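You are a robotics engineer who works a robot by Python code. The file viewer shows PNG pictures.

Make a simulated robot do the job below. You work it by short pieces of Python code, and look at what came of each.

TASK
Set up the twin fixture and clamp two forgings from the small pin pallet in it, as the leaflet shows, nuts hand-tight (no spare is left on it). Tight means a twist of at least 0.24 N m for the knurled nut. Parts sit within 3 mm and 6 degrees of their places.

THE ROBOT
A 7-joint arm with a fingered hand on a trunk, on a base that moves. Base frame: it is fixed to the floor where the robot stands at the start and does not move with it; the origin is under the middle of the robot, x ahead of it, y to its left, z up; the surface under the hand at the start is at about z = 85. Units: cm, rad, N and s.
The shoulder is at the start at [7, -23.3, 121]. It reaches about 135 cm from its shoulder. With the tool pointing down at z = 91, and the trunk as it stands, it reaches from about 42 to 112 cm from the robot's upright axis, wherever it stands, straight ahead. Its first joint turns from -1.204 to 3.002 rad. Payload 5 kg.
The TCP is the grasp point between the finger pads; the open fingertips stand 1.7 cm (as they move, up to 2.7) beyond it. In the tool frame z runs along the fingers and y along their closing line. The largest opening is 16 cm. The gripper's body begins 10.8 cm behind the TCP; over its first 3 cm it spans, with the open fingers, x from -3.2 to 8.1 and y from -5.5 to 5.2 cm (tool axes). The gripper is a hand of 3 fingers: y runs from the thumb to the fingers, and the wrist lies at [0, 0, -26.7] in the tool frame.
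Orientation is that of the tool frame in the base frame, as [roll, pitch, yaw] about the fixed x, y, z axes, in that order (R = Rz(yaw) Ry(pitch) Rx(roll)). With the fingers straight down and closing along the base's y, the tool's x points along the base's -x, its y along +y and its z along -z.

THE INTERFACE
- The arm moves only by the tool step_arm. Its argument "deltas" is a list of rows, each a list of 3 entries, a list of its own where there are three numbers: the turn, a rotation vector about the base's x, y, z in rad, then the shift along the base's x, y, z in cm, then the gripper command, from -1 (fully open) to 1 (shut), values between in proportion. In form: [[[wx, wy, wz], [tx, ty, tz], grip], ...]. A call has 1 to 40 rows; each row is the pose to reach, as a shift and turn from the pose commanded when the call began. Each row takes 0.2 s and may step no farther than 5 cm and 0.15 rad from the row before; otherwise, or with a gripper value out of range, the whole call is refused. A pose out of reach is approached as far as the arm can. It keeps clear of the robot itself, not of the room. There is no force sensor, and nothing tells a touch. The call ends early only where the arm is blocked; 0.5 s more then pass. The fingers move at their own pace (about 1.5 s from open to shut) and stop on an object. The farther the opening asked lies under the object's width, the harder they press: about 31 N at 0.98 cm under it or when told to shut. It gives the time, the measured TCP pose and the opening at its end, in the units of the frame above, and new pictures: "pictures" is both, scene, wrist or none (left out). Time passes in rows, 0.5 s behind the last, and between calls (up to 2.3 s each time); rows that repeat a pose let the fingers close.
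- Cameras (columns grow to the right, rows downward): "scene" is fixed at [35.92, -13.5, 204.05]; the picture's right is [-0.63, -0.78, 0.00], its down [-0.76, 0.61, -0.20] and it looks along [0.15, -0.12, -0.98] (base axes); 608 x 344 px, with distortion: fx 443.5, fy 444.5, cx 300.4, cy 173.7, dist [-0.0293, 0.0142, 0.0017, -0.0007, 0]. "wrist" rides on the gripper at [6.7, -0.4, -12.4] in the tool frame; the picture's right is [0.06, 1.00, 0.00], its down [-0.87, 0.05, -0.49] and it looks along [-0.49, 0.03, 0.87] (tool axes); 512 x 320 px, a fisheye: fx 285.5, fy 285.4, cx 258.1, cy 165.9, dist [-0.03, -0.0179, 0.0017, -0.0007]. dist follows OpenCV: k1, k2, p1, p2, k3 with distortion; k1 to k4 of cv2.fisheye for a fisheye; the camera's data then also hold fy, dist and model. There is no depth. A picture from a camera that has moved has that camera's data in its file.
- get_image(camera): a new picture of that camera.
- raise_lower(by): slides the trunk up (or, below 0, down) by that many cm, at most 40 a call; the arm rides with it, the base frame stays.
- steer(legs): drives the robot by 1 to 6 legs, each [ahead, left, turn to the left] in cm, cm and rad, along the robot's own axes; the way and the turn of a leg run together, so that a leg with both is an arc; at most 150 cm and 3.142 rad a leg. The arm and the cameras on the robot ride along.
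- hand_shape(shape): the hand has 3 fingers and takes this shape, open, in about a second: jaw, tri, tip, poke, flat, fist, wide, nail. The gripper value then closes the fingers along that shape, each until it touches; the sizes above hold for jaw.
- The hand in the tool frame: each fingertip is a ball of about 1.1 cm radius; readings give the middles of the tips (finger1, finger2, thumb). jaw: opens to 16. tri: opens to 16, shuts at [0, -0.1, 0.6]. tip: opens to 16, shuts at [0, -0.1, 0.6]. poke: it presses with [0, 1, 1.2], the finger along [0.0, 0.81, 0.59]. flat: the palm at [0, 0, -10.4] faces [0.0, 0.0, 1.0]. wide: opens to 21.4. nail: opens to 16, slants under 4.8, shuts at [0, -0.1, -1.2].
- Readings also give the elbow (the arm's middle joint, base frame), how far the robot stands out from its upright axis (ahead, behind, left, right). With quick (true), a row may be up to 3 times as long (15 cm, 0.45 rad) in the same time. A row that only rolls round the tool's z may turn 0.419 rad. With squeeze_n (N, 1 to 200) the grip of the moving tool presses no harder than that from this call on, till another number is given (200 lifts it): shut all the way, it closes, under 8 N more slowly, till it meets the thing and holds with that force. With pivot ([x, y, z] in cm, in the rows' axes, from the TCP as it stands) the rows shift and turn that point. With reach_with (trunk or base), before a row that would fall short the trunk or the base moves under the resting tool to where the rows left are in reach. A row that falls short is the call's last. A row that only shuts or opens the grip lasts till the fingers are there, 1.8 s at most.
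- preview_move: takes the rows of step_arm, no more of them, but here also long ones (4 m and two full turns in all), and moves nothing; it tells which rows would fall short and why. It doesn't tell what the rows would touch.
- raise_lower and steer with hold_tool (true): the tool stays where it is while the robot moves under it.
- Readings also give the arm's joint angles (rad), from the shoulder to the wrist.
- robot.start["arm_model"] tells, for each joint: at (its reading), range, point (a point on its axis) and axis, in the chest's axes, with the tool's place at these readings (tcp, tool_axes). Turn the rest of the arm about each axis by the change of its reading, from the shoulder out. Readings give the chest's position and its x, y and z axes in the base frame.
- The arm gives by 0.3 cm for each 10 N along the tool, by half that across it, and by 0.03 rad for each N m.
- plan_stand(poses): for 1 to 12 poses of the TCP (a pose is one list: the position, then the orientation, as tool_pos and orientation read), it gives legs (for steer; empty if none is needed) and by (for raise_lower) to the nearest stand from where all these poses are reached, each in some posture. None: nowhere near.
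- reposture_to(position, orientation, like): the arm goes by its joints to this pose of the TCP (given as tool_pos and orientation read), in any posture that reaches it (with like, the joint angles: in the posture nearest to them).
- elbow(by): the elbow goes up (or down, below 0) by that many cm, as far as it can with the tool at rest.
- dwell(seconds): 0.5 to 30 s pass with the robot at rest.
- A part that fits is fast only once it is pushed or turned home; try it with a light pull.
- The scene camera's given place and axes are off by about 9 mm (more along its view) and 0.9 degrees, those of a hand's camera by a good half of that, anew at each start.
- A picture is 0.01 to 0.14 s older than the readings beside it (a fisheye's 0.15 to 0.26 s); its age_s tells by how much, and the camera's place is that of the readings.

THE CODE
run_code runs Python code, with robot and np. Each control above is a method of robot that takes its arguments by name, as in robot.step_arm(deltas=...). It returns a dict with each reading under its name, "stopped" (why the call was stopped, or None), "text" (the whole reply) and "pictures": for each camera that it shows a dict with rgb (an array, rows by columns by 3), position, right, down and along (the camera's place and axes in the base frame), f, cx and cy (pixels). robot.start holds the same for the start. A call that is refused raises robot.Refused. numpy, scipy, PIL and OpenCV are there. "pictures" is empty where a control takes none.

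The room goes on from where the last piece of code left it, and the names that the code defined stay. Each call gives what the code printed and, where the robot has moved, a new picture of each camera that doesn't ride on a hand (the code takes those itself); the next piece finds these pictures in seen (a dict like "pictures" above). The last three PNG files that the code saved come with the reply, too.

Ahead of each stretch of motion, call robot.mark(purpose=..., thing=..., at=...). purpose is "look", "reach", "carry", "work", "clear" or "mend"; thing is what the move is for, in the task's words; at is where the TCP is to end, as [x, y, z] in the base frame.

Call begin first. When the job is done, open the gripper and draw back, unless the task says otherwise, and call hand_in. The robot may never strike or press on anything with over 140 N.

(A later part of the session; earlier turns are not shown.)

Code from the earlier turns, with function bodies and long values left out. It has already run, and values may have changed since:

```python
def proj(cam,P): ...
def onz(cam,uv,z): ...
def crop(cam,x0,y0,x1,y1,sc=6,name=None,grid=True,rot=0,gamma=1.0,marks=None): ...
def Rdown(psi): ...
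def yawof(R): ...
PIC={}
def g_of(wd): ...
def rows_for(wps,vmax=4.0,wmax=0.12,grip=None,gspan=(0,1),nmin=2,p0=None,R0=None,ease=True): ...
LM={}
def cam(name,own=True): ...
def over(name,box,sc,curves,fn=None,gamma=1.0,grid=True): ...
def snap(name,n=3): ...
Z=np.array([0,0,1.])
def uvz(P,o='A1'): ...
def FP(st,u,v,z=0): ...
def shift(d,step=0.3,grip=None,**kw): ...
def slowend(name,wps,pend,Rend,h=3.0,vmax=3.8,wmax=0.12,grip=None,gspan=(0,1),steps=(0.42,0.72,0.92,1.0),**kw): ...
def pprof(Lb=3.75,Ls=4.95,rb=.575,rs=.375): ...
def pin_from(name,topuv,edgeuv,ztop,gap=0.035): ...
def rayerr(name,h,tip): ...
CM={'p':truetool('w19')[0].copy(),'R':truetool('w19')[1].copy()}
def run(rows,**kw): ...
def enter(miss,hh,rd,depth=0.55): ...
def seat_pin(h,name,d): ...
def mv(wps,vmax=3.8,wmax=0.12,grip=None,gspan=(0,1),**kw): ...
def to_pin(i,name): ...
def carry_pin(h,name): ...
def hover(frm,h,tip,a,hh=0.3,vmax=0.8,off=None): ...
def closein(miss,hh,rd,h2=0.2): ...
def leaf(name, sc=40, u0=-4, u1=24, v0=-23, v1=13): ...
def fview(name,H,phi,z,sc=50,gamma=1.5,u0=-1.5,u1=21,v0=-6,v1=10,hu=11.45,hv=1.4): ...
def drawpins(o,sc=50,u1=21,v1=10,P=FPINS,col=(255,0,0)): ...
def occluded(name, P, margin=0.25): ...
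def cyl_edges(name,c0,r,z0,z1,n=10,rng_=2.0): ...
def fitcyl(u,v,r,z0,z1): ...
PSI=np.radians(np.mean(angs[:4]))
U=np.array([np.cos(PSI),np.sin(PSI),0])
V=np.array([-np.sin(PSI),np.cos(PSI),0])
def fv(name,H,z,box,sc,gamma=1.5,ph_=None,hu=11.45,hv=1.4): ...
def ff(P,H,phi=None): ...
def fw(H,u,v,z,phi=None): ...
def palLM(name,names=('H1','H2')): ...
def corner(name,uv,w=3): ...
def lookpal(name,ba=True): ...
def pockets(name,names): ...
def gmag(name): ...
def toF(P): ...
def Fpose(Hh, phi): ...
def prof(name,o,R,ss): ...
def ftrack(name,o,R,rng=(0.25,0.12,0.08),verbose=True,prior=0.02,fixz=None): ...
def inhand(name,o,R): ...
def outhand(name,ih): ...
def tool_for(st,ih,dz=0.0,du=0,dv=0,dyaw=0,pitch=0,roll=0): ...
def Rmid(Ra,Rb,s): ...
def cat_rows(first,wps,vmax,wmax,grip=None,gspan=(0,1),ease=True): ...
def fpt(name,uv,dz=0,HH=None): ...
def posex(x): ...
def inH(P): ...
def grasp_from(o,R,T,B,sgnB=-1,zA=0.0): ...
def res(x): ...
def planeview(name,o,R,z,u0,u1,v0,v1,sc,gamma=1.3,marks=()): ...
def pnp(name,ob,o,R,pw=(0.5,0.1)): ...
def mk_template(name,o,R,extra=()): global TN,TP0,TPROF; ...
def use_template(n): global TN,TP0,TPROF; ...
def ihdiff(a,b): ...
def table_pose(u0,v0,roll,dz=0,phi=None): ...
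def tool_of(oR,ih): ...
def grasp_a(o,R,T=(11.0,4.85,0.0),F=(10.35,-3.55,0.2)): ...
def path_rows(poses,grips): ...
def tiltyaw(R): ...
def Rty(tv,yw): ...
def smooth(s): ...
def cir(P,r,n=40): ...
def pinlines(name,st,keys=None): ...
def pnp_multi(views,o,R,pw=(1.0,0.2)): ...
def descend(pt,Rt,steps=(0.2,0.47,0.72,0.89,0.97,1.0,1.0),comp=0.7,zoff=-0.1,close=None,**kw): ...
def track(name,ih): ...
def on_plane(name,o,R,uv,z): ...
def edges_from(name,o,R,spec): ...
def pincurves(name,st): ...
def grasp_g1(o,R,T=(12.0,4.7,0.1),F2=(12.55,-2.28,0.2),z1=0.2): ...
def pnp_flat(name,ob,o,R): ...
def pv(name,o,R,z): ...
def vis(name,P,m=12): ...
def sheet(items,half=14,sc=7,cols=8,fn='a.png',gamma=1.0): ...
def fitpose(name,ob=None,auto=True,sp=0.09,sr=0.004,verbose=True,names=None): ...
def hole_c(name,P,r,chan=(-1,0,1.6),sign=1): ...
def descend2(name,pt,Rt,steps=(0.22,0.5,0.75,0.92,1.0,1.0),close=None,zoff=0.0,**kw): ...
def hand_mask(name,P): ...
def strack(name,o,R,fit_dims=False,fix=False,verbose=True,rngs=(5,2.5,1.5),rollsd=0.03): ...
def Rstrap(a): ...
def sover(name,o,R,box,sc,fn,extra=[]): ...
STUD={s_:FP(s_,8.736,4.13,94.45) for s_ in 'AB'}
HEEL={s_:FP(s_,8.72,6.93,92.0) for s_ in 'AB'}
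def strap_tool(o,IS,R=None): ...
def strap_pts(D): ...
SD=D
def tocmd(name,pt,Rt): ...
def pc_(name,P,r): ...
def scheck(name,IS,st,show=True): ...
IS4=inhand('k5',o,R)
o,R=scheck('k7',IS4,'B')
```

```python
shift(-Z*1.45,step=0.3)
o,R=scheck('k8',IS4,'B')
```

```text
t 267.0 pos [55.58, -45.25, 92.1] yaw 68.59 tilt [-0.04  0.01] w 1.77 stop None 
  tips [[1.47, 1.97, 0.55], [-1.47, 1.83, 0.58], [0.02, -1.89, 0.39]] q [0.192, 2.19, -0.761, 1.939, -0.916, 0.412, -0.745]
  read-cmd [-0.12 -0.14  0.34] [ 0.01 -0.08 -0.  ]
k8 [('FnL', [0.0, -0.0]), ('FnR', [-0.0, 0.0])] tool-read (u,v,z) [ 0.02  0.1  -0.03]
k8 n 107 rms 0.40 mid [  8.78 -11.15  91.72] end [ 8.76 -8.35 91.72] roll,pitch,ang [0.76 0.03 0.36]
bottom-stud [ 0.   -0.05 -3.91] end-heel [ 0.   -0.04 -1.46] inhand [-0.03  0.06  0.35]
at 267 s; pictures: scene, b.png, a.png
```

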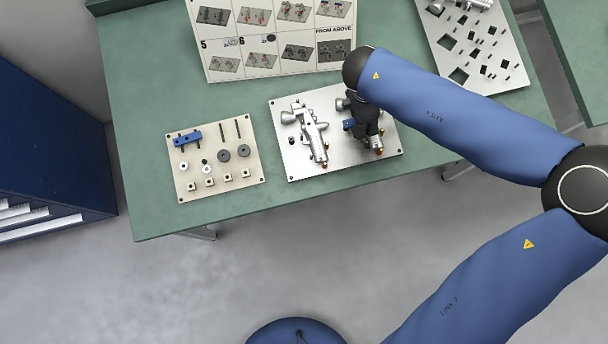

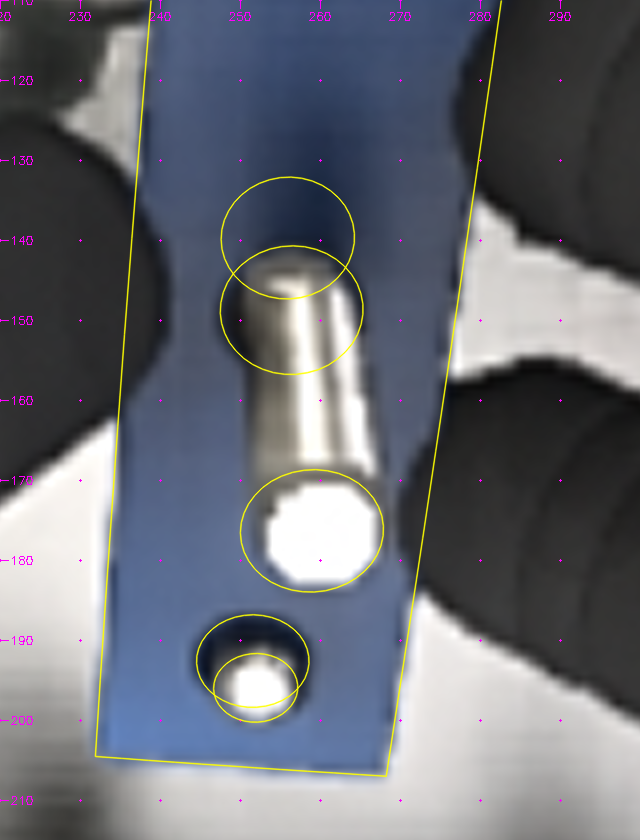

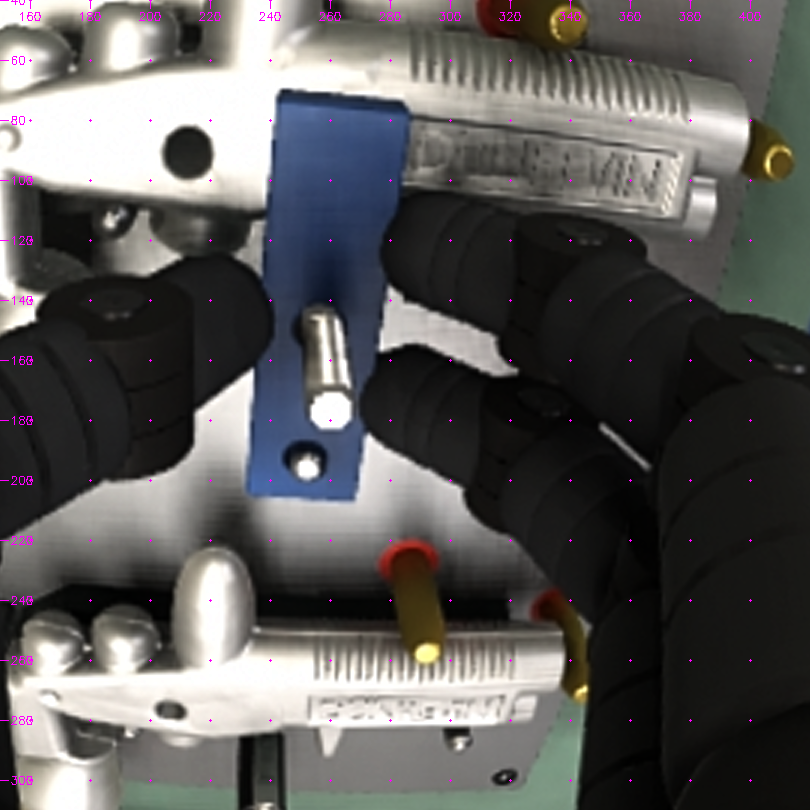

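```python
robot.mark(purpose='clear',thing='blue strap',at=[float(x) for x in CM['p']+Z*6])
p0=CM['p'].copy(); R0=CM['R'].copy()
g=g_of(3.8)
rows=path_rows([(p0-Z*0.12,R0),(p0-Z*0.12,R0),(p0-Z*0.12,R0),(p0+Z*0.4,R0),(p0+Z*1.8,R0),(p0+Z*3.8,R0),(p0+Z*5.4,R0),(p0+Z*6,R0)],[1,g,g,g,g,g,g,g])
r=run(rows)
snap('k9'); fitpose('k9')
o1,R1=strack('k9',o-Z*0.15,R,rollsd=0.02)
crop(PIC['k9'],150,0,420,270,3,'a.png',gamma=1.3)
sover('k9',o1,R1,np.array([210,40,310,180]),7,'b.png',[pc_('k9',STUD['B'],0.4),pc_('k9',HEEL['B'],0.3)])
```

```text
t 270.0 pos [55.89, -45.28, 97.77] yaw 68.59 tilt [-0.04  0.01] w 3.85 stop None 
  tips [[1.44, 2.93, 0.6], [-1.52, 3.06, 0.59], [0.04, -3.12, 0.4]] q [0.209, 2.26, -0.724, 1.93, -0.956, 0.497, -0.764]
  read-cmd [ 0.19 -0.17  0.01] [ 0.01 -0.08 -0.  ]
k9 [('FfL', [-0.1, 0.0]), ('FnL', [-0.0, 0.1]), ('FnR', [0.0, -0.1]), ('KnR', [-0.1, 0.2]), ('KfR', [0.1, -0.1])] tool-read (u,v,z) [ 0.01 -0.03  0.08]
k9 n 154 rms 0.44 mid [  8.78 -11.12  91.5 ] end [ 8.67 -8.32 91.62] roll,pitch,ang [-0.46 -2.43  2.13]
at 270 s; pictures: scene, a.png, b.png
```

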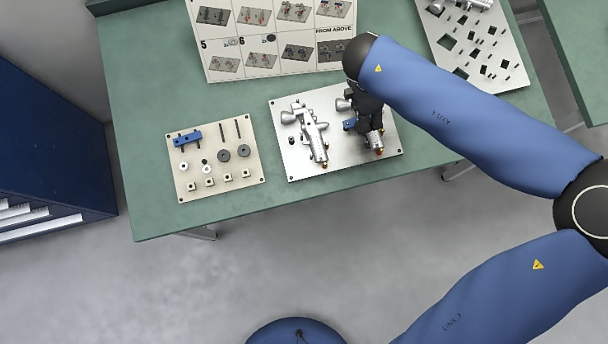

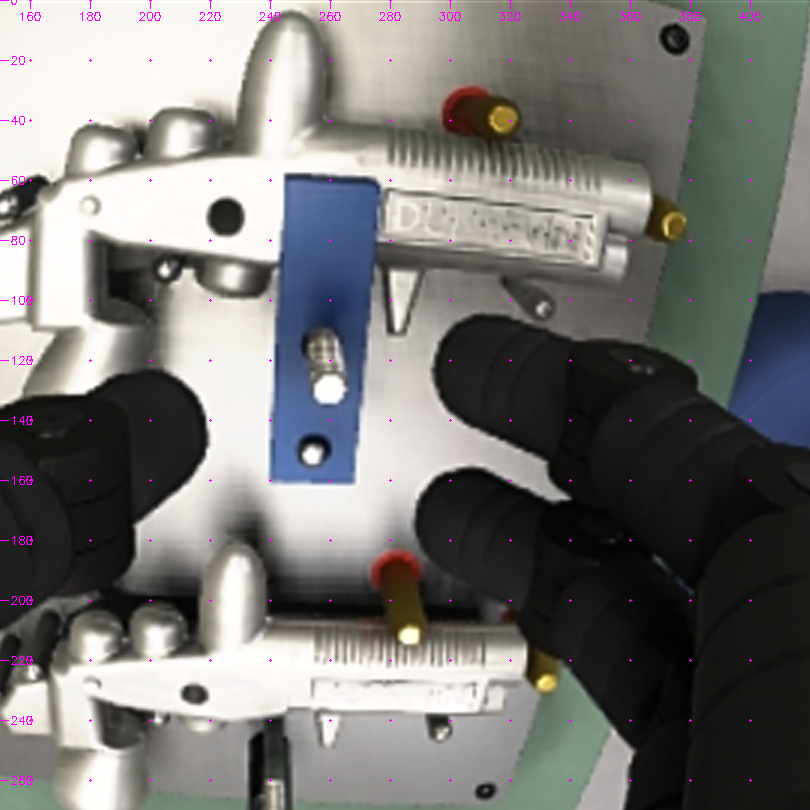

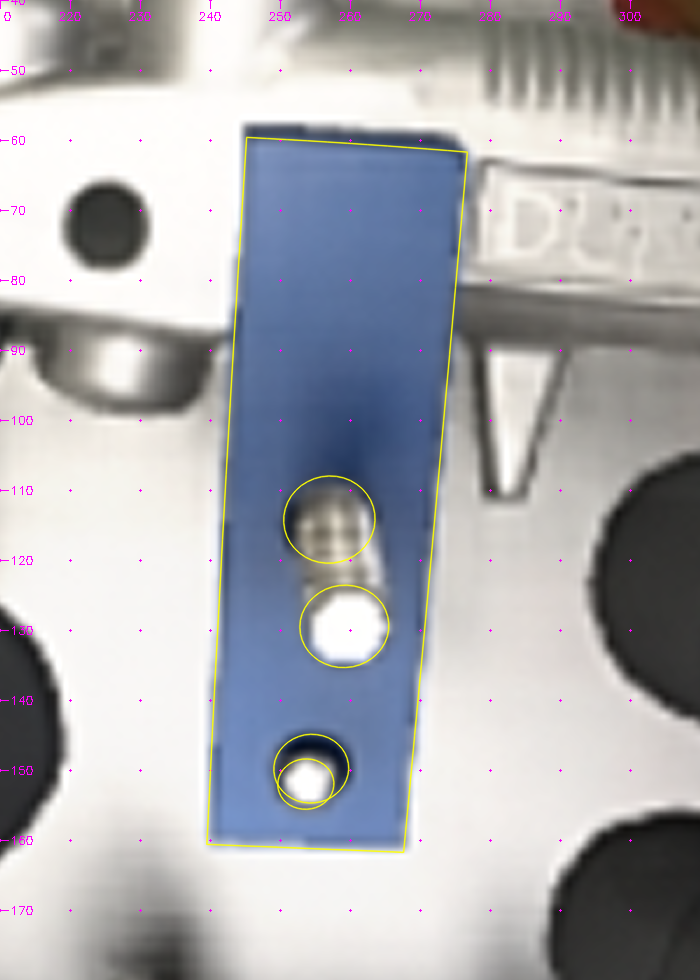

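```python
S2=FP('A1',16.55,34.28,87.84) if False else None
try:
    S2=FP('A',16.55,34.28,87.84)
except Exception as e:
    print(e); S2=FP('A1',16.55,34.28,87.84)
print(S2,uvz(S2))
yaw2=PSI+np.pi/2+np.radians(4.7)
R2=Rdown(yaw2)
hov=S2.copy(); hov[2]=92.0
mid=FP('A',12.5,14,98.0) 
print(mid,hov,np.degrees(yaw2))
rows=rows_for([(mid,Rmid(CM['R'],R2,0.6)),(hov+Z*1.5-V*3-U*0.7,R2),(hov,R2)],vmax=4.5,wmax=0.1,grip=g_of(3.8))
print(len(rows)); print(robot.preview_move(deltas=rows)['text'])
```

```text
[81.28 -6.85 87.84] [16.55 34.28 87.84]
[ 69.28 -23.69  98.  ] [81.28 -6.85 92.  ] 70.52053260024377
13
every row is in reach
fingertips at the last pose, as now bent (base frame): [[77.7, -7.1, 91.4], [78.8, -4.2, 91.4], [84.0, -7.7, 91.5]]
at 270 s; pictures: scene
```

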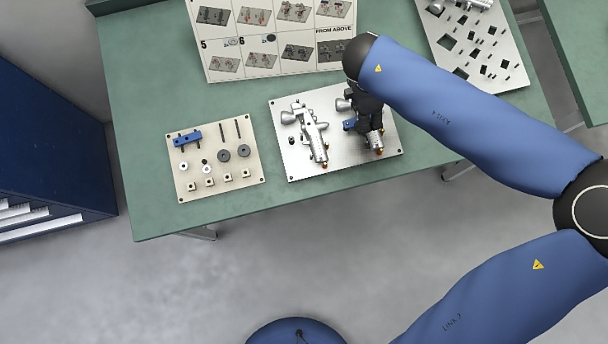

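```python
robot.mark(purpose='reach',thing='blue strap',at=[float(S2[0]),float(S2[1]),88.22])
r=mv([(mid,Rmid(CM['R'],R2,0.6)),(hov+Z*1.5-V*3-U*0.7,R2),(hov,R2)],vmax=4.5,wmax=0.1,grip=g_of(3.8))
snap('k10'); fitpose('k10')
o,R=strack('k10',S2,Rstrap(np.radians(4.7)) ,rollsd=0.01)
crop(PIC['k10'],0,0,512,320,2,'a.png',gamma=1.3)
sover('k10',o,R,np.array([200,40,320,200]),6,'b.png',[])
```

```text
t 273.0 pos [81.49, -6.88, 91.94] yaw 70.62 tilt [0. 0.] w 3.85 stop None 
  tips [[1.44, 2.93, 0.6], [-1.52, 3.06, 0.59], [0.04, -3.12, 0.4]] q [-0.696, 2.372, 0.309, 1.819, -0.887, 0.435, -0.157]
  read-cmd [ 0.21 -0.03 -0.06] [ 0.23 -0.04  0.1 ]
k10 [('KfL', [-0.0, -0.0])] tool-read (u,v,z) [ 0.07 -0.16 -0.09]
k10 n 156 rms 0.20 mid [16.57 34.31 87.73] end [16.33 37.1  87.71] roll,pitch,ang [-0.37  0.46  5.06]
at 273 s; pictures: scene, a.png, b.png
```

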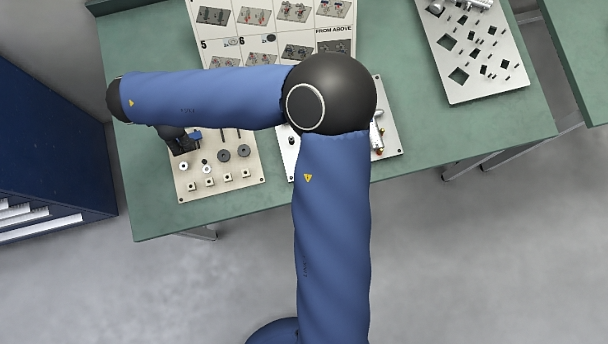

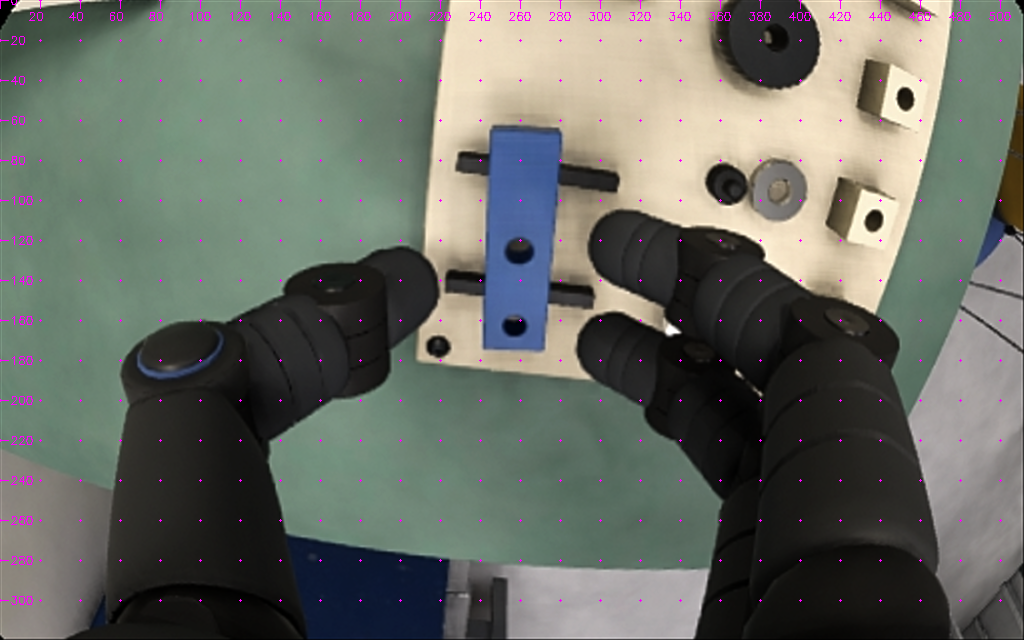

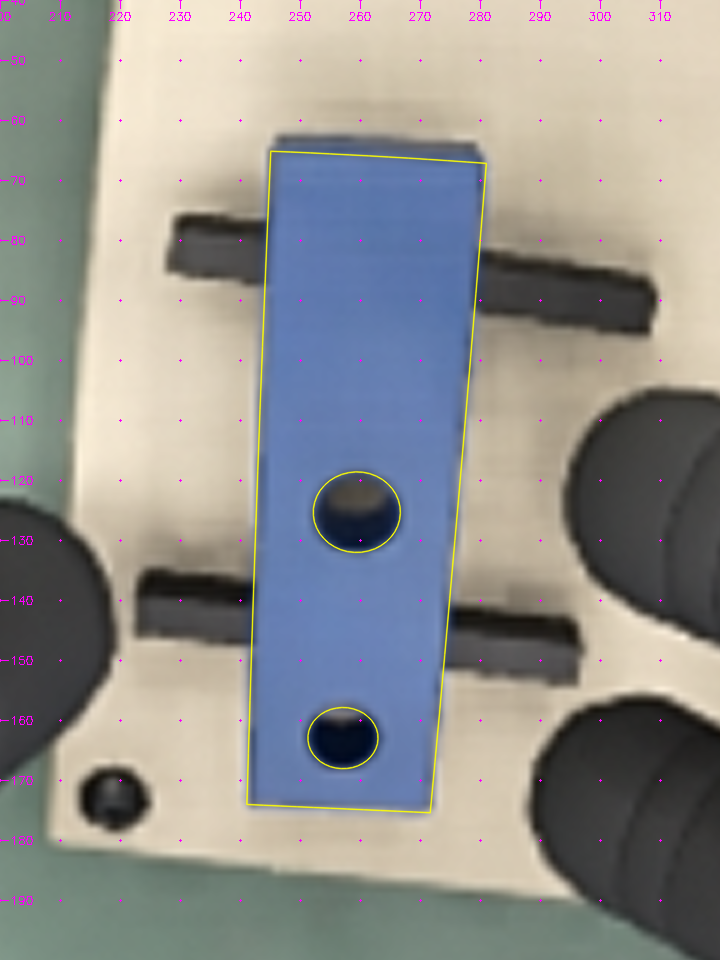

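```python
Rt=Rdown(PSI+np.pi/2+np.radians(5.06))
pt=o+Z*0.40
pc,Rc=tocmd('k10',pt,Rt)
print(pt,pc)
p0=CM['p'].copy(); R0=CM['R'].copy(); g=g_of(3.8)
ss=[0.22,0.5,0.75,0.92,1.0]
poses=[(np.r_[p0[:2]+(pc-p0)[:2]*min(1,s*1.6),p0[2]+(pc-p0)[2]*s],Rmid(R0,Rc,min(1,s*1.6))) for s in ss]+[(pc,Rc)]
r=run(path_rows(poses,[g]*5+[1]),squeeze_n=20)
snap('k11'); fitpose('k11')
o,R=strack('k11',o,R,rollsd=0.02)
IS5=inhand('k11',o,R); print(IS5)
crop(PIC['k11'],0,0,512,320,2,'a.png',gamma=1.3)
sover('k11',o,R,np.array([200,40,320,220]),5,'b.png',[])
```

```text
[81.32 -6.83 88.13] [81.11 -6.62 88.28]
t 275.6 pos [81.14, -6.76, 88.38] yaw 70.62 tilt [0.   0.01] w 1.89 stop None 
  tips [[1.52, 1.79, 0.63], [-1.45, 1.76, 0.62], [-0.02, -2.2, 0.55]] q [-0.754, 2.358, 0.323, 1.824, -0.864, 0.386, -0.145]
  read-cmd [ 0.03 -0.14  0.1 ] [ 0.3  -0.04 -0.22]
k11 [] tool-read (u,v,z) [ 0. -0.  0.]
k11 n 132 rms 0.24 mid [16.55 34.23 87.83] end [16.28 37.02 87.82] roll,pitch,ang [-0.33  0.25  5.51]
(array([ 0.09, -0.16,  0.55]), array([[-1.  ,  0.01, -0.01],
       [ 0.01,  1.  ,  0.01],
       [ 0.01,  0.01, -1.  ]]))
at 276 s; pictures: scene, a.png, b.png
```

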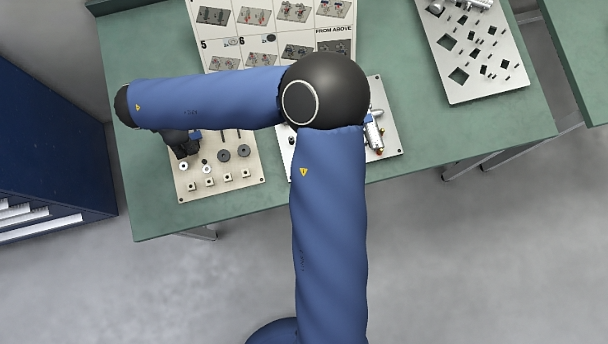

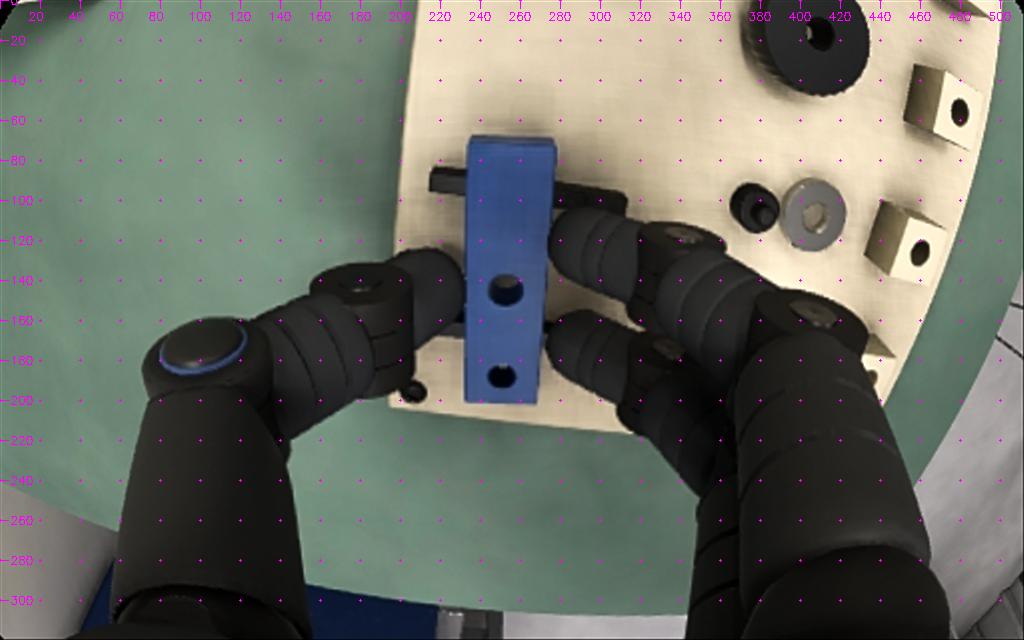

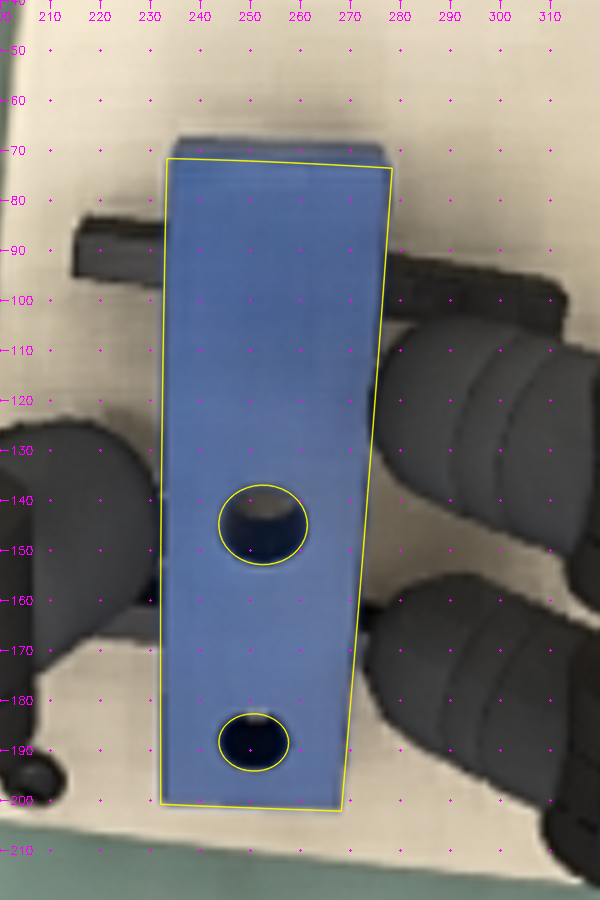

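```python
snap('k12')
print(PIC['k12']['tips'],PIC['k12']['width'],PIC['k12']['tool_pos'])
fitpose('k12')
o,R=strack('k12',o,R,rollsd=0.02)
IS5=inhand('k12',o,R); print(IS5)
sover('k12',o,R,np.array([200,40,320,220]),5,'b.png',[])
```

```text
[[ 1.52  1.79  0.63]
 [-1.45  1.76  0.62]
 [-0.02 -2.2   0.55]] 1.89 [81.14 -6.76 88.38]
k12 [] tool-read (u,v,z) [ 0. -0.  0.]
k12 n 132 rms 0.24 mid [16.55 34.23 87.82] end [16.28 37.02 87.81] roll,pitch,ang [-0.2   0.2   5.53]
(array([ 0.08, -0.16,  0.56]), array([[-1.  ,  0.01, -0.01],
       [ 0.01,  1.  ,  0.01],
       [ 0.01,  0.  , -1.  ]]))
at 276 s; pictures: b.png
```

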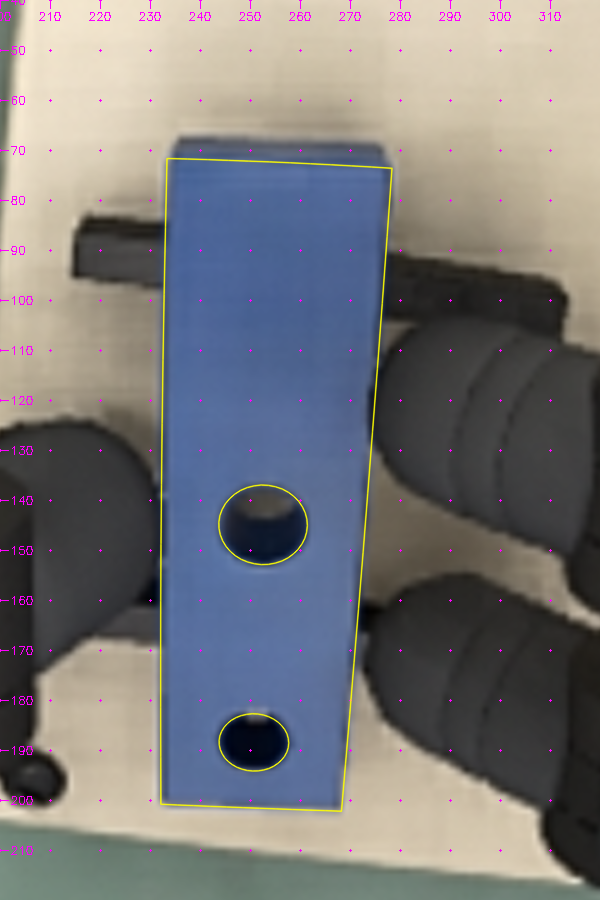

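```python
c=cam('k10')
o10,R10=strack('k10',S2,Rstrap(np.radians(4.7)),rollsd=0.01,verbose=False)
for uv in [(281,86),(309,90),(281,92),(308,96),(275,146),(296,148),(275,151),(296,154),(223,140),(223,146),(229,80),(228,85)]:
    P=onz(c,np.array(uv,float),86.55)
    print(uv,np.round((P-o10)@R10,2))
crop(PIC['k10'],270,70,320,165,10,'a.png',gamma=1.8)
crop(PIC['k12'],255,90,330,200,9,'b.png',gamma=2.0)
```

```text
(281, 86) [[-2.44  1.3  -1.19]]
(309, 90) [[-2.32  3.21 -1.18]]
(281, 92) [[-2.03  1.34 -1.19]]
(308, 96) [[-1.89  3.19 -1.18]]
(275, 146) [[ 2.    1.25 -1.16]]
(296, 148) [[ 2.06  2.79 -1.15]]
(275, 151) [[ 2.4   1.28 -1.15]]
(296, 154) [[ 2.55  2.85 -1.14]]
(223, 140) [[ 1.72 -2.5  -1.18]]
(223, 146) [[ 2.2  -2.5  -1.18]]
(229, 80) [[-2.67 -2.15 -1.22]]
(228, 85) [[-2.33 -2.2  -1.21]]
at 276 s; pictures: a.png, b.png
```

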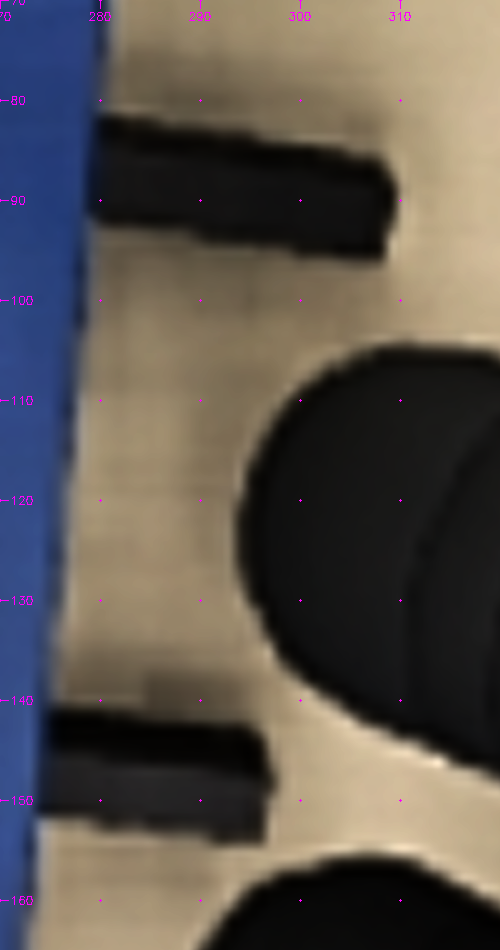

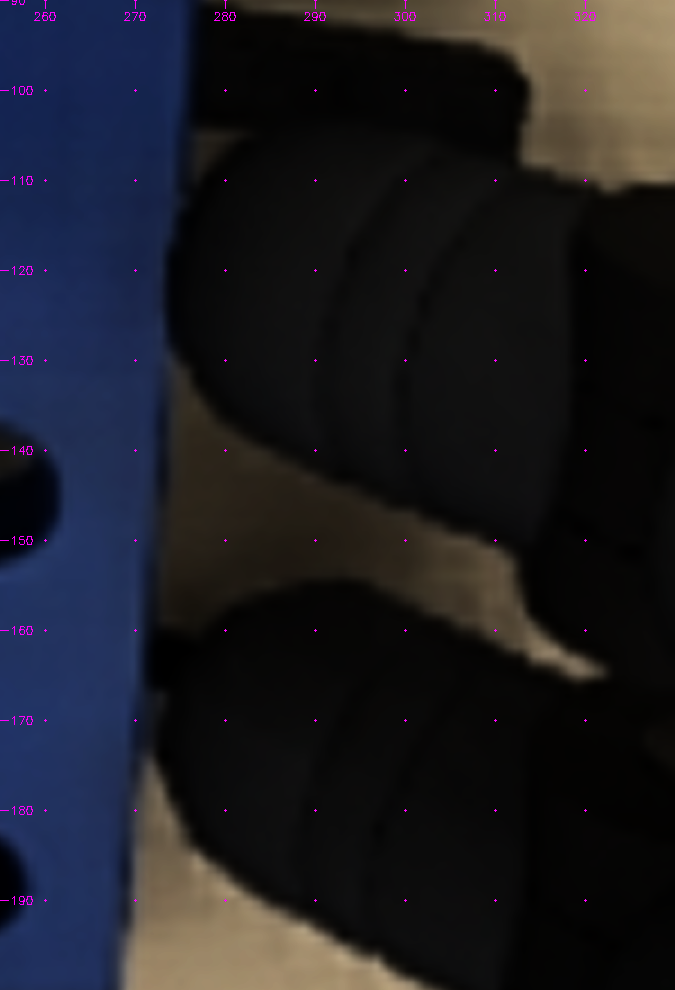

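```python
shift(-Z*0.25,step=0.13,grip=1,squeeze_n=20)
snap('k13'); fitpose('k13')
o,R=strack('k13',o,R,rollsd=0.02)
IS5=inhand('k13',o,R); print(IS5)
sover('k13',o,R,np.array([200,40,320,220]),5,'b.png',[])
```

```text
t 276.1 pos [81.11, -6.75, 88.36] yaw 70.62 tilt [0.   0.01] w 1.93 stop None 
  tips [[1.53, 1.77, 0.54], [-1.45, 1.76, 0.62], [-0.03, -2.09, 0.39]] q [-0.754, 2.356, 0.323, 1.826, -0.862, 0.384, -0.145]
  read-cmd [-0.   -0.13  0.33] [ 0.28 -0.09 -0.22]
k13 [] tool-read (u,v,z) [ 0. -0.  0.]
k13 n 130 rms 0.20 mid [16.47 34.23 87.86] end [16.2  37.02 87.86] roll,pitch,ang [0.25 0.17 5.51]
(array([ 0.08, -0.11,  0.5 ]), array([[-1.  ,  0.01, -0.01],
       [ 0.01,  1.  , -0.  ],
       [ 0.01, -0.  , -1.  ]]))
at 276 s; pictures: scene, b.png
```

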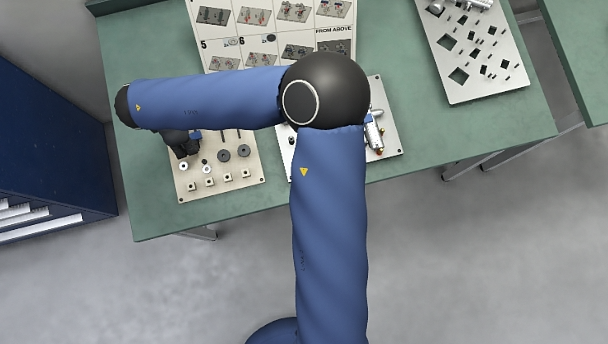

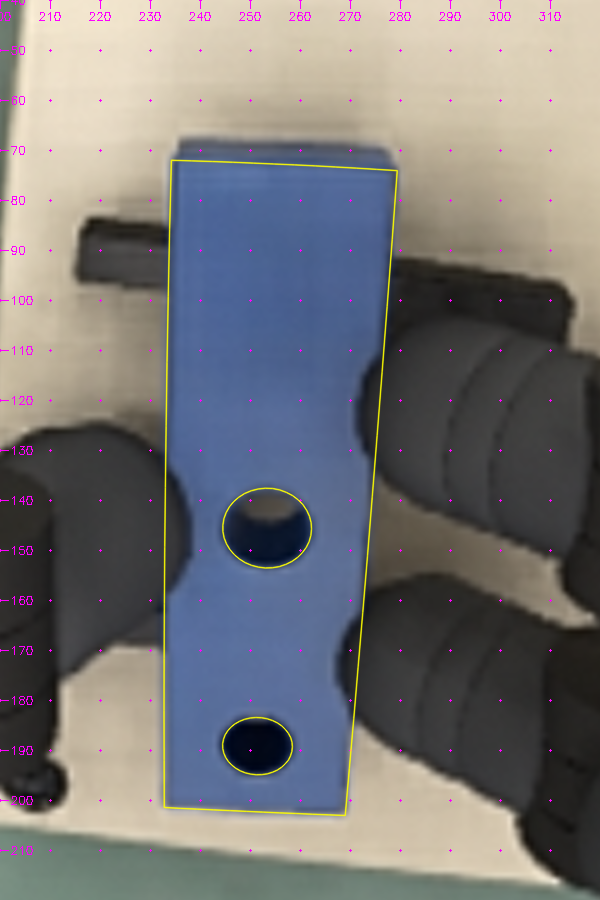

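```python
robot.mark(purpose='carry',thing='blue strap',at=[float(STUD['A'][0]),float(STUD['A'][1]),96.5])
p0=CM['p'].copy(); R0=CM['R'].copy()
r=run(path_rows([(p0+Z*z,R0) for z in (0.5,1.2,2.0,2.6)],[1]*4))
snap('k14'); fitpose('k14')
o,R=outhand('k14',IS5)
o,R=strack('k14',o,R,rollsd=0.05)
IS6=inhand('k14',o,R); print(IS6)
sover('k14',o,R,np.array([200,40,320,220]),5,'b.png',[])
crop(PIC['k14'],0,0,512,320,2,'a.png',gamma=1.3)
```

```text
t 277.4 pos [81.17, -6.75, 90.54] yaw 70.62 tilt [0.   0.01] w 1.89 stop None 
  tips [[1.49, 1.69, 0.61], [-1.45, 1.76, 0.62], [-0.03, -2.09, 0.39]] q [-0.717, 2.36, 0.319, 1.831, -0.881, 0.407, -0.148]
  read-cmd [ 0.06 -0.13 -0.09] [ 0.35 -0.05 -0.22]
k14 [('KfL', [0.0, -0.0])] tool-read (u,v,z) [-0.15 -0.04 -0.03]
k14 n 129 rms 0.28 mid [16.37 34.24 89.94] end [16.1  37.03 89.92] roll,pitch,ang [0.   0.49 5.57]
(array([ 0.06, -0.12,  0.57]), array([[-1.  ,  0.01, -0.01],
       [ 0.01,  1.  ,  0.01],
       [ 0.01,  0.  , -1.  ]]))
at 277 s; pictures: scene, b.png, a.png
```

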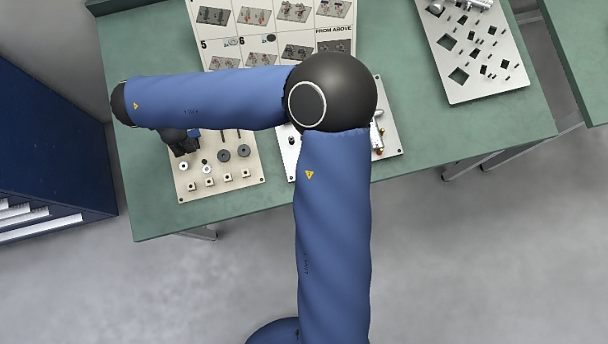

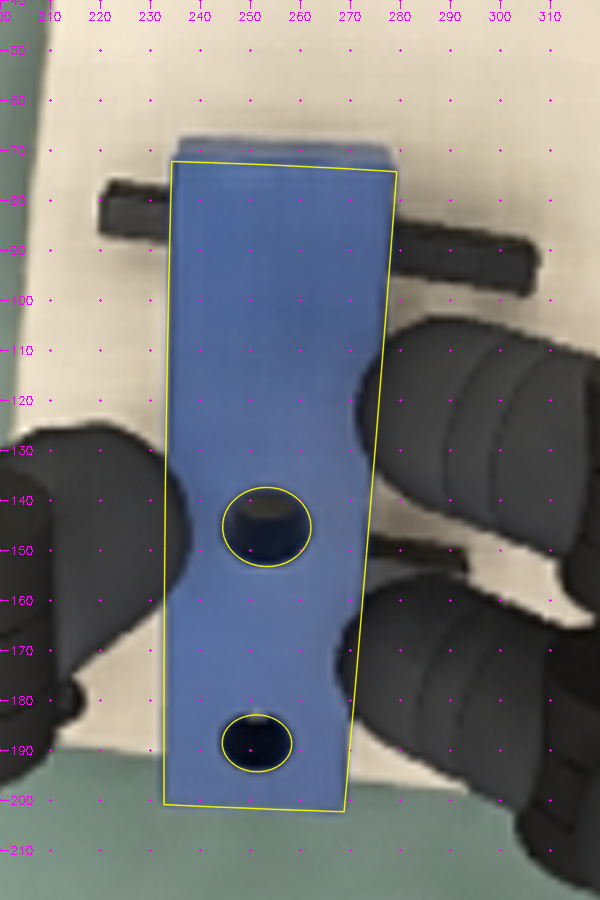

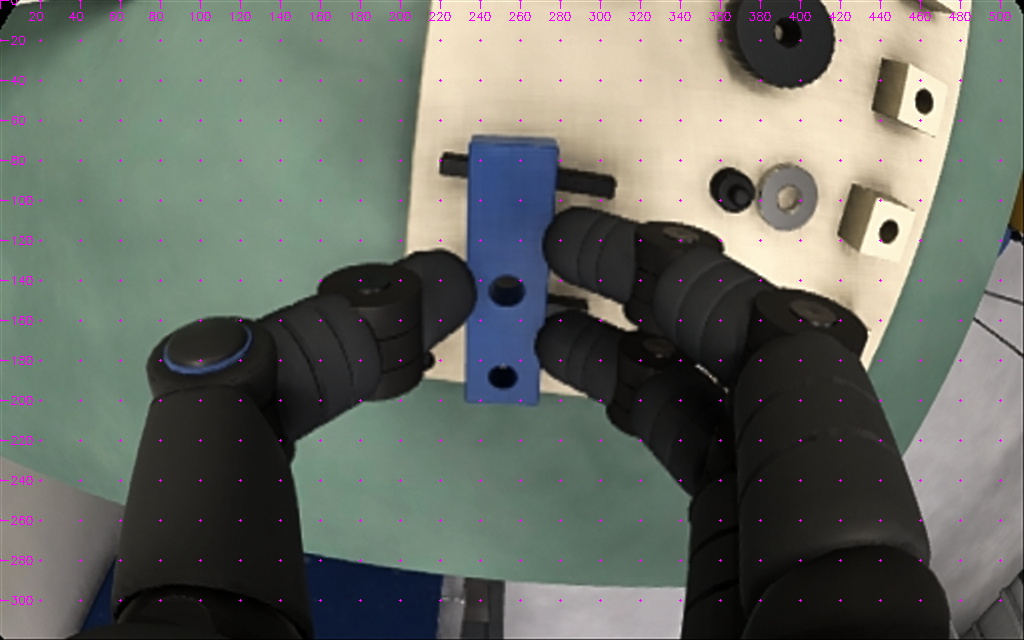

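```python
ot=STUD['A']+np.array([0,0,SD['h']+0.45])
pt,Rt=strap_tool(ot,IS6)
print(pt,np.degrees(yawof(Rt)),Rt)
w1=FP('A',13.5,24,95.5); w2=pt+V*7+U*1.0+Z*0.7
r=mv([(w1,Rmid(CM['R'],Rt,0.4)),(w2,Rt),(pt+Z*0.15+V*1.5,Rt),(pt,Rt)],vmax=3.6,wmax=0.08)
o,R=scheck('k15',IS6,'A')
```

```text
[ 61.72 -31.06  96.65] 65.17589473211147 [[-0.42 -0.91  0.  ]
 [-0.91  0.42  0.02]
 [-0.01  0.01 -1.  ]]
t 280.8 pos [61.76, -30.99, 96.72] yaw 65.24 tilt [-0.    0.02] w 1.89 stop None 
  tips [[1.49, 1.69, 0.61], [-1.45, 1.76, 0.62], [-0.03, -2.09, 0.39]] q [0.138, 2.094, -0.379, 2.056, -1.122, 0.363, -0.449]
  read-cmd [0.04 0.07 0.07] [0.03 0.14 0.07]
k15 [('FfL', [-0.0, -0.1]), ('KfL', [0.0, 0.2])] tool-read (u,v,z) [ 0.   -0.1  -0.01]
k15 n 115 rms 0.27 mid [ 8.76  4.07 96.18] end [ 8.78  6.87 96.2 ] roll,pitch,ang [ 0.89 -0.49 -0.25]
bottom-stud [ 0.01 -0.05  0.54] end-heel [ 0.04 -0.03  3.02] inhand [ 0.1  -0.14  0.53]
at 281 s; pictures: scene, b.png, a.png
```

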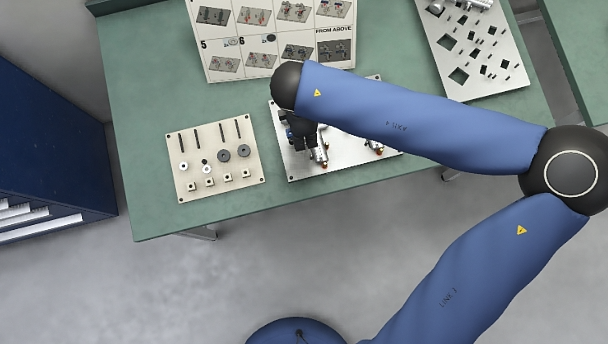

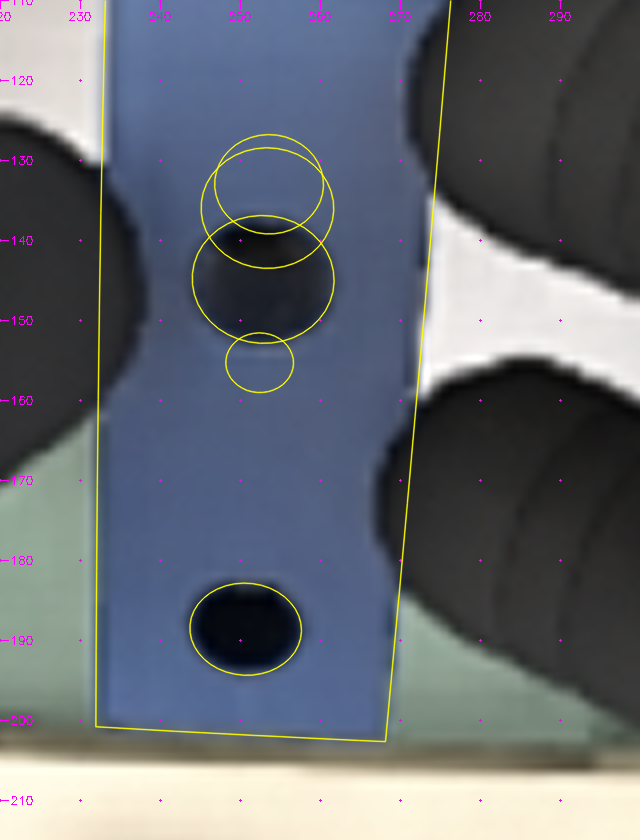

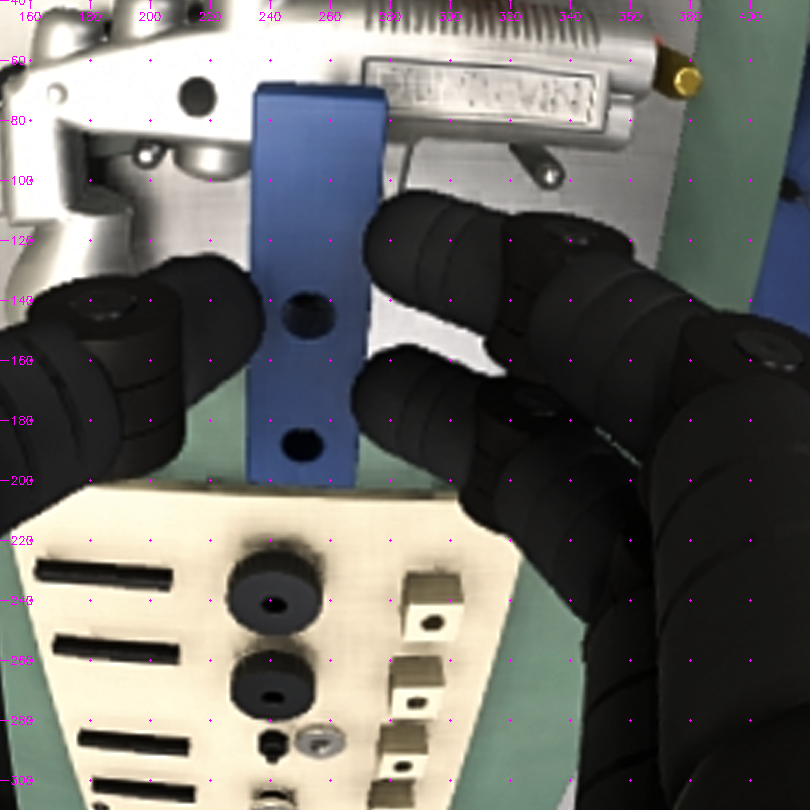

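```python
c=cam('k15')
cur=[]
for k,P in LM.items():
    if k[0] in 'FK':
        print(k,np.round(uvz(P),2),np.round(proj(c,np.array([P]))[0],1))
        cur.append(pc_('k15',np.array(P),0.45))
pcs=pincurves('k15','A')
over('k15',np.array([60,0,460,320]),3,cur+pcs,'a.png',gamma=1.2)
```

```text
FfL [20.78  9.38 87.08] [127.5 149.3]
FfR [ 20.84 -20.6   87.08] [ 136.5 -133.3]
FnL [-0.79  9.41 87.08] [352.2 158.4]
FnR [ -0.75 -20.58  87.08] [ 373.5 -129.1]
KfL [19.05 39.44 85.88] [183.4 309.3]
KfR [19.07 17.28 85.88] [157.7 207.5]
KnL [ 0.89 39.45 85.88] [292.9 314.2]
KnR [ 0.91 17.3  85.88] [319.5 214.6]
at 281 s; pictures: a.png
```

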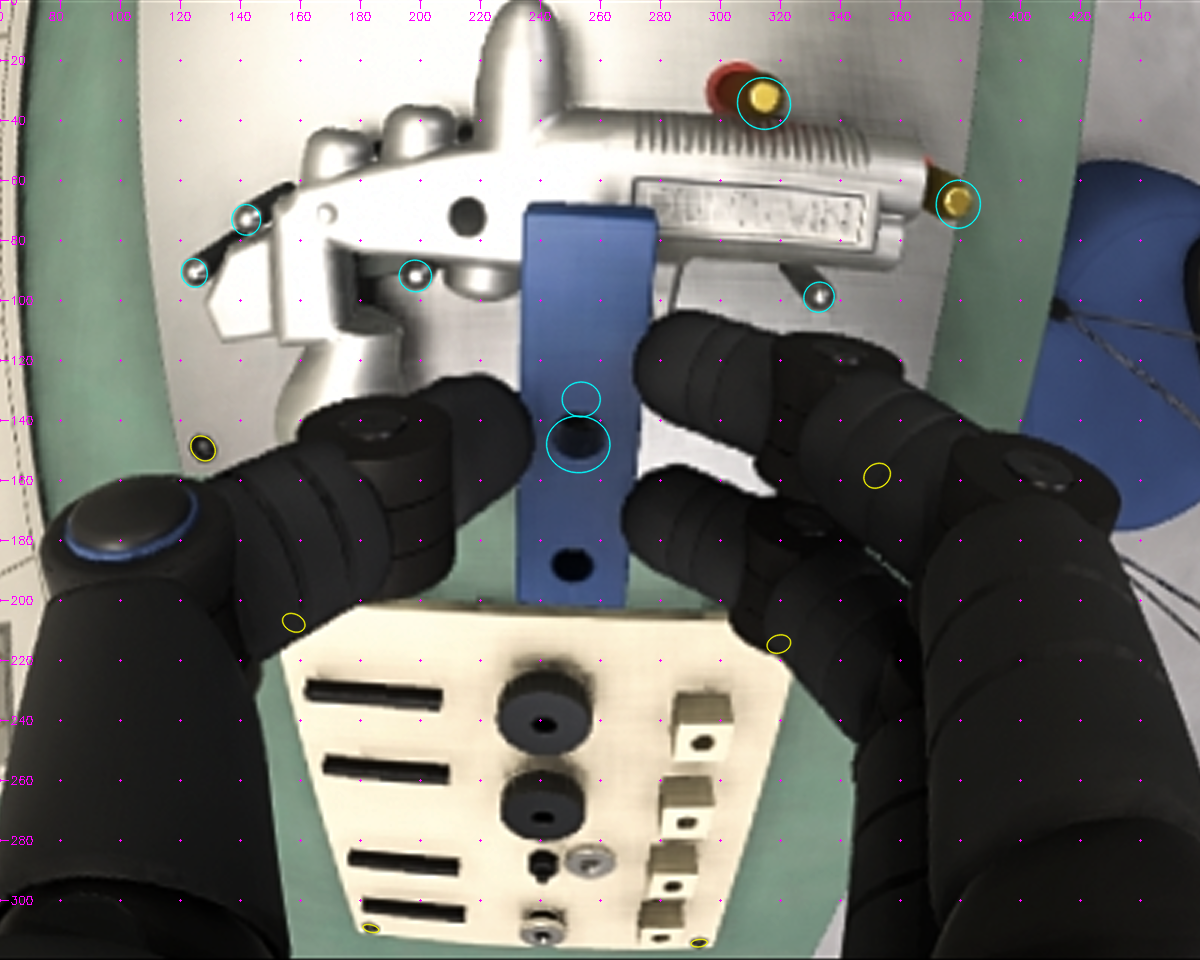

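```python
IS7=inhand('k15',o,R)
robot.mark(purpose='carry',thing='blue strap',at=[float(STUD['A'][0]),float(STUD['A'][1]),92.1])
shift(V*0.04-Z*1.0,step=0.22)
o,R=scheck('k16',IS7,'A')
```

```text
t 282.1 pos [61.81, -30.98, 95.99] yaw 65.18 tilt [0.   0.01] w 1.93 stop None 
  tips [[1.52, 1.71, 0.51], [-1.45, 1.76, 0.62], [-0.03, -2.09, 0.39]] q [0.129, 2.086, -0.377, 2.054, -1.119, 0.351, -0.447]
  read-cmd [0.07 0.05 0.34] [-0.1  -0.12  0.01]
k16 [('FfL', [-0.0, 0.1]), ('KnR', [0.0, -0.1])] tool-read (u,v,z) [-0.01 -0.01  0.03]
k16 n 121 rms 0.27 mid [ 8.8   4.2  95.55] end [ 8.79  7.   95.52] roll,pitch,ang [-0.49  0.76  0.12]
bottom-stud [ 0.07  0.05 -0.08] end-heel [0.08 0.07 2.33] inhand [ 0.08 -0.14  0.47]
at 282 s; pictures: scene, b.png, a.png
```

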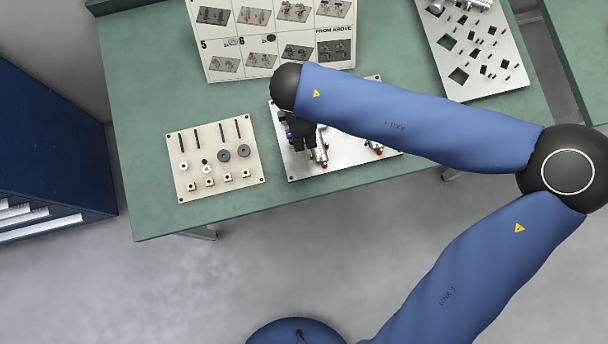

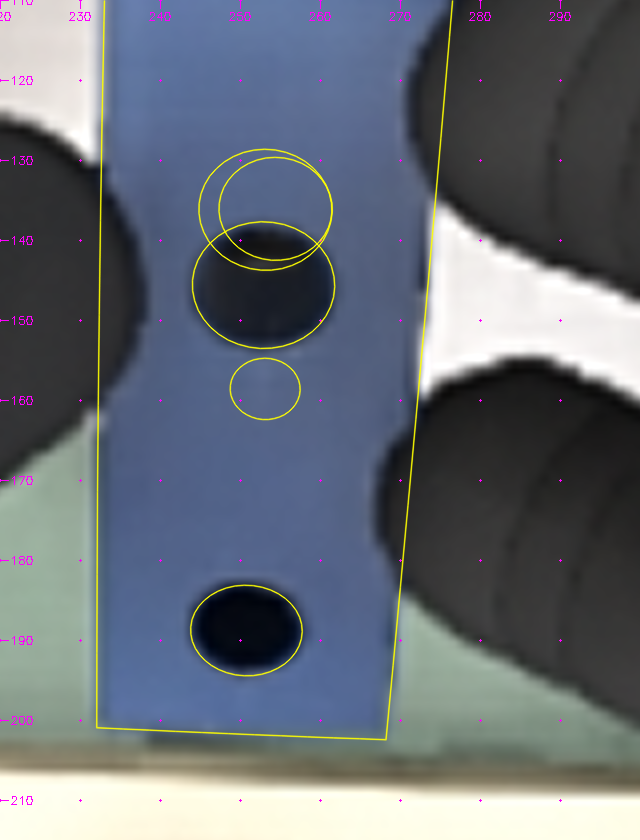

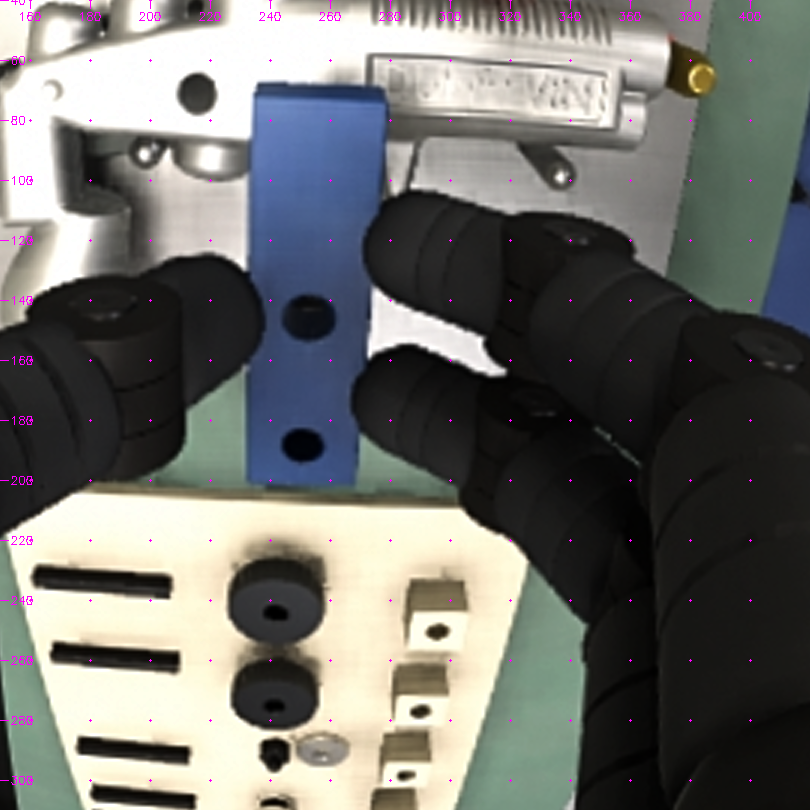

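```python
shift(-U*0.08-V*0.08+Z*0.05,step=0.07)
o,R=scheck('k17',IS7,'A')
```

```text
t 283.6 pos [61.65, -31.05, 95.76] yaw 65.18 tilt [0.   0.02] w 1.91 stop None 
  tips [[1.49, 1.74, 0.52], [-1.54, 1.67, 0.61], [-0.03, -2.09, 0.39]] q [0.138, 2.086, -0.389, 2.059, -1.115, 0.349, -0.447]
  read-cmd [0.02 0.02 0.06] [ 0.01 -0.04  0.01]
k17 [] tool-read (u,v,z) [-0. -0.  0.]
k17 n 119 rms 0.37 mid [ 8.69  4.07 95.21] end [ 8.71  6.87 95.26] roll,pitch,ang [ 0.64 -0.96 -0.42]
bottom-stud [-0.06 -0.04 -0.42] end-heel [-0.03 -0.02  2.08] inhand [ 0.09 -0.14  0.54]
at 284 s; pictures: scene, b.png, a.png
```

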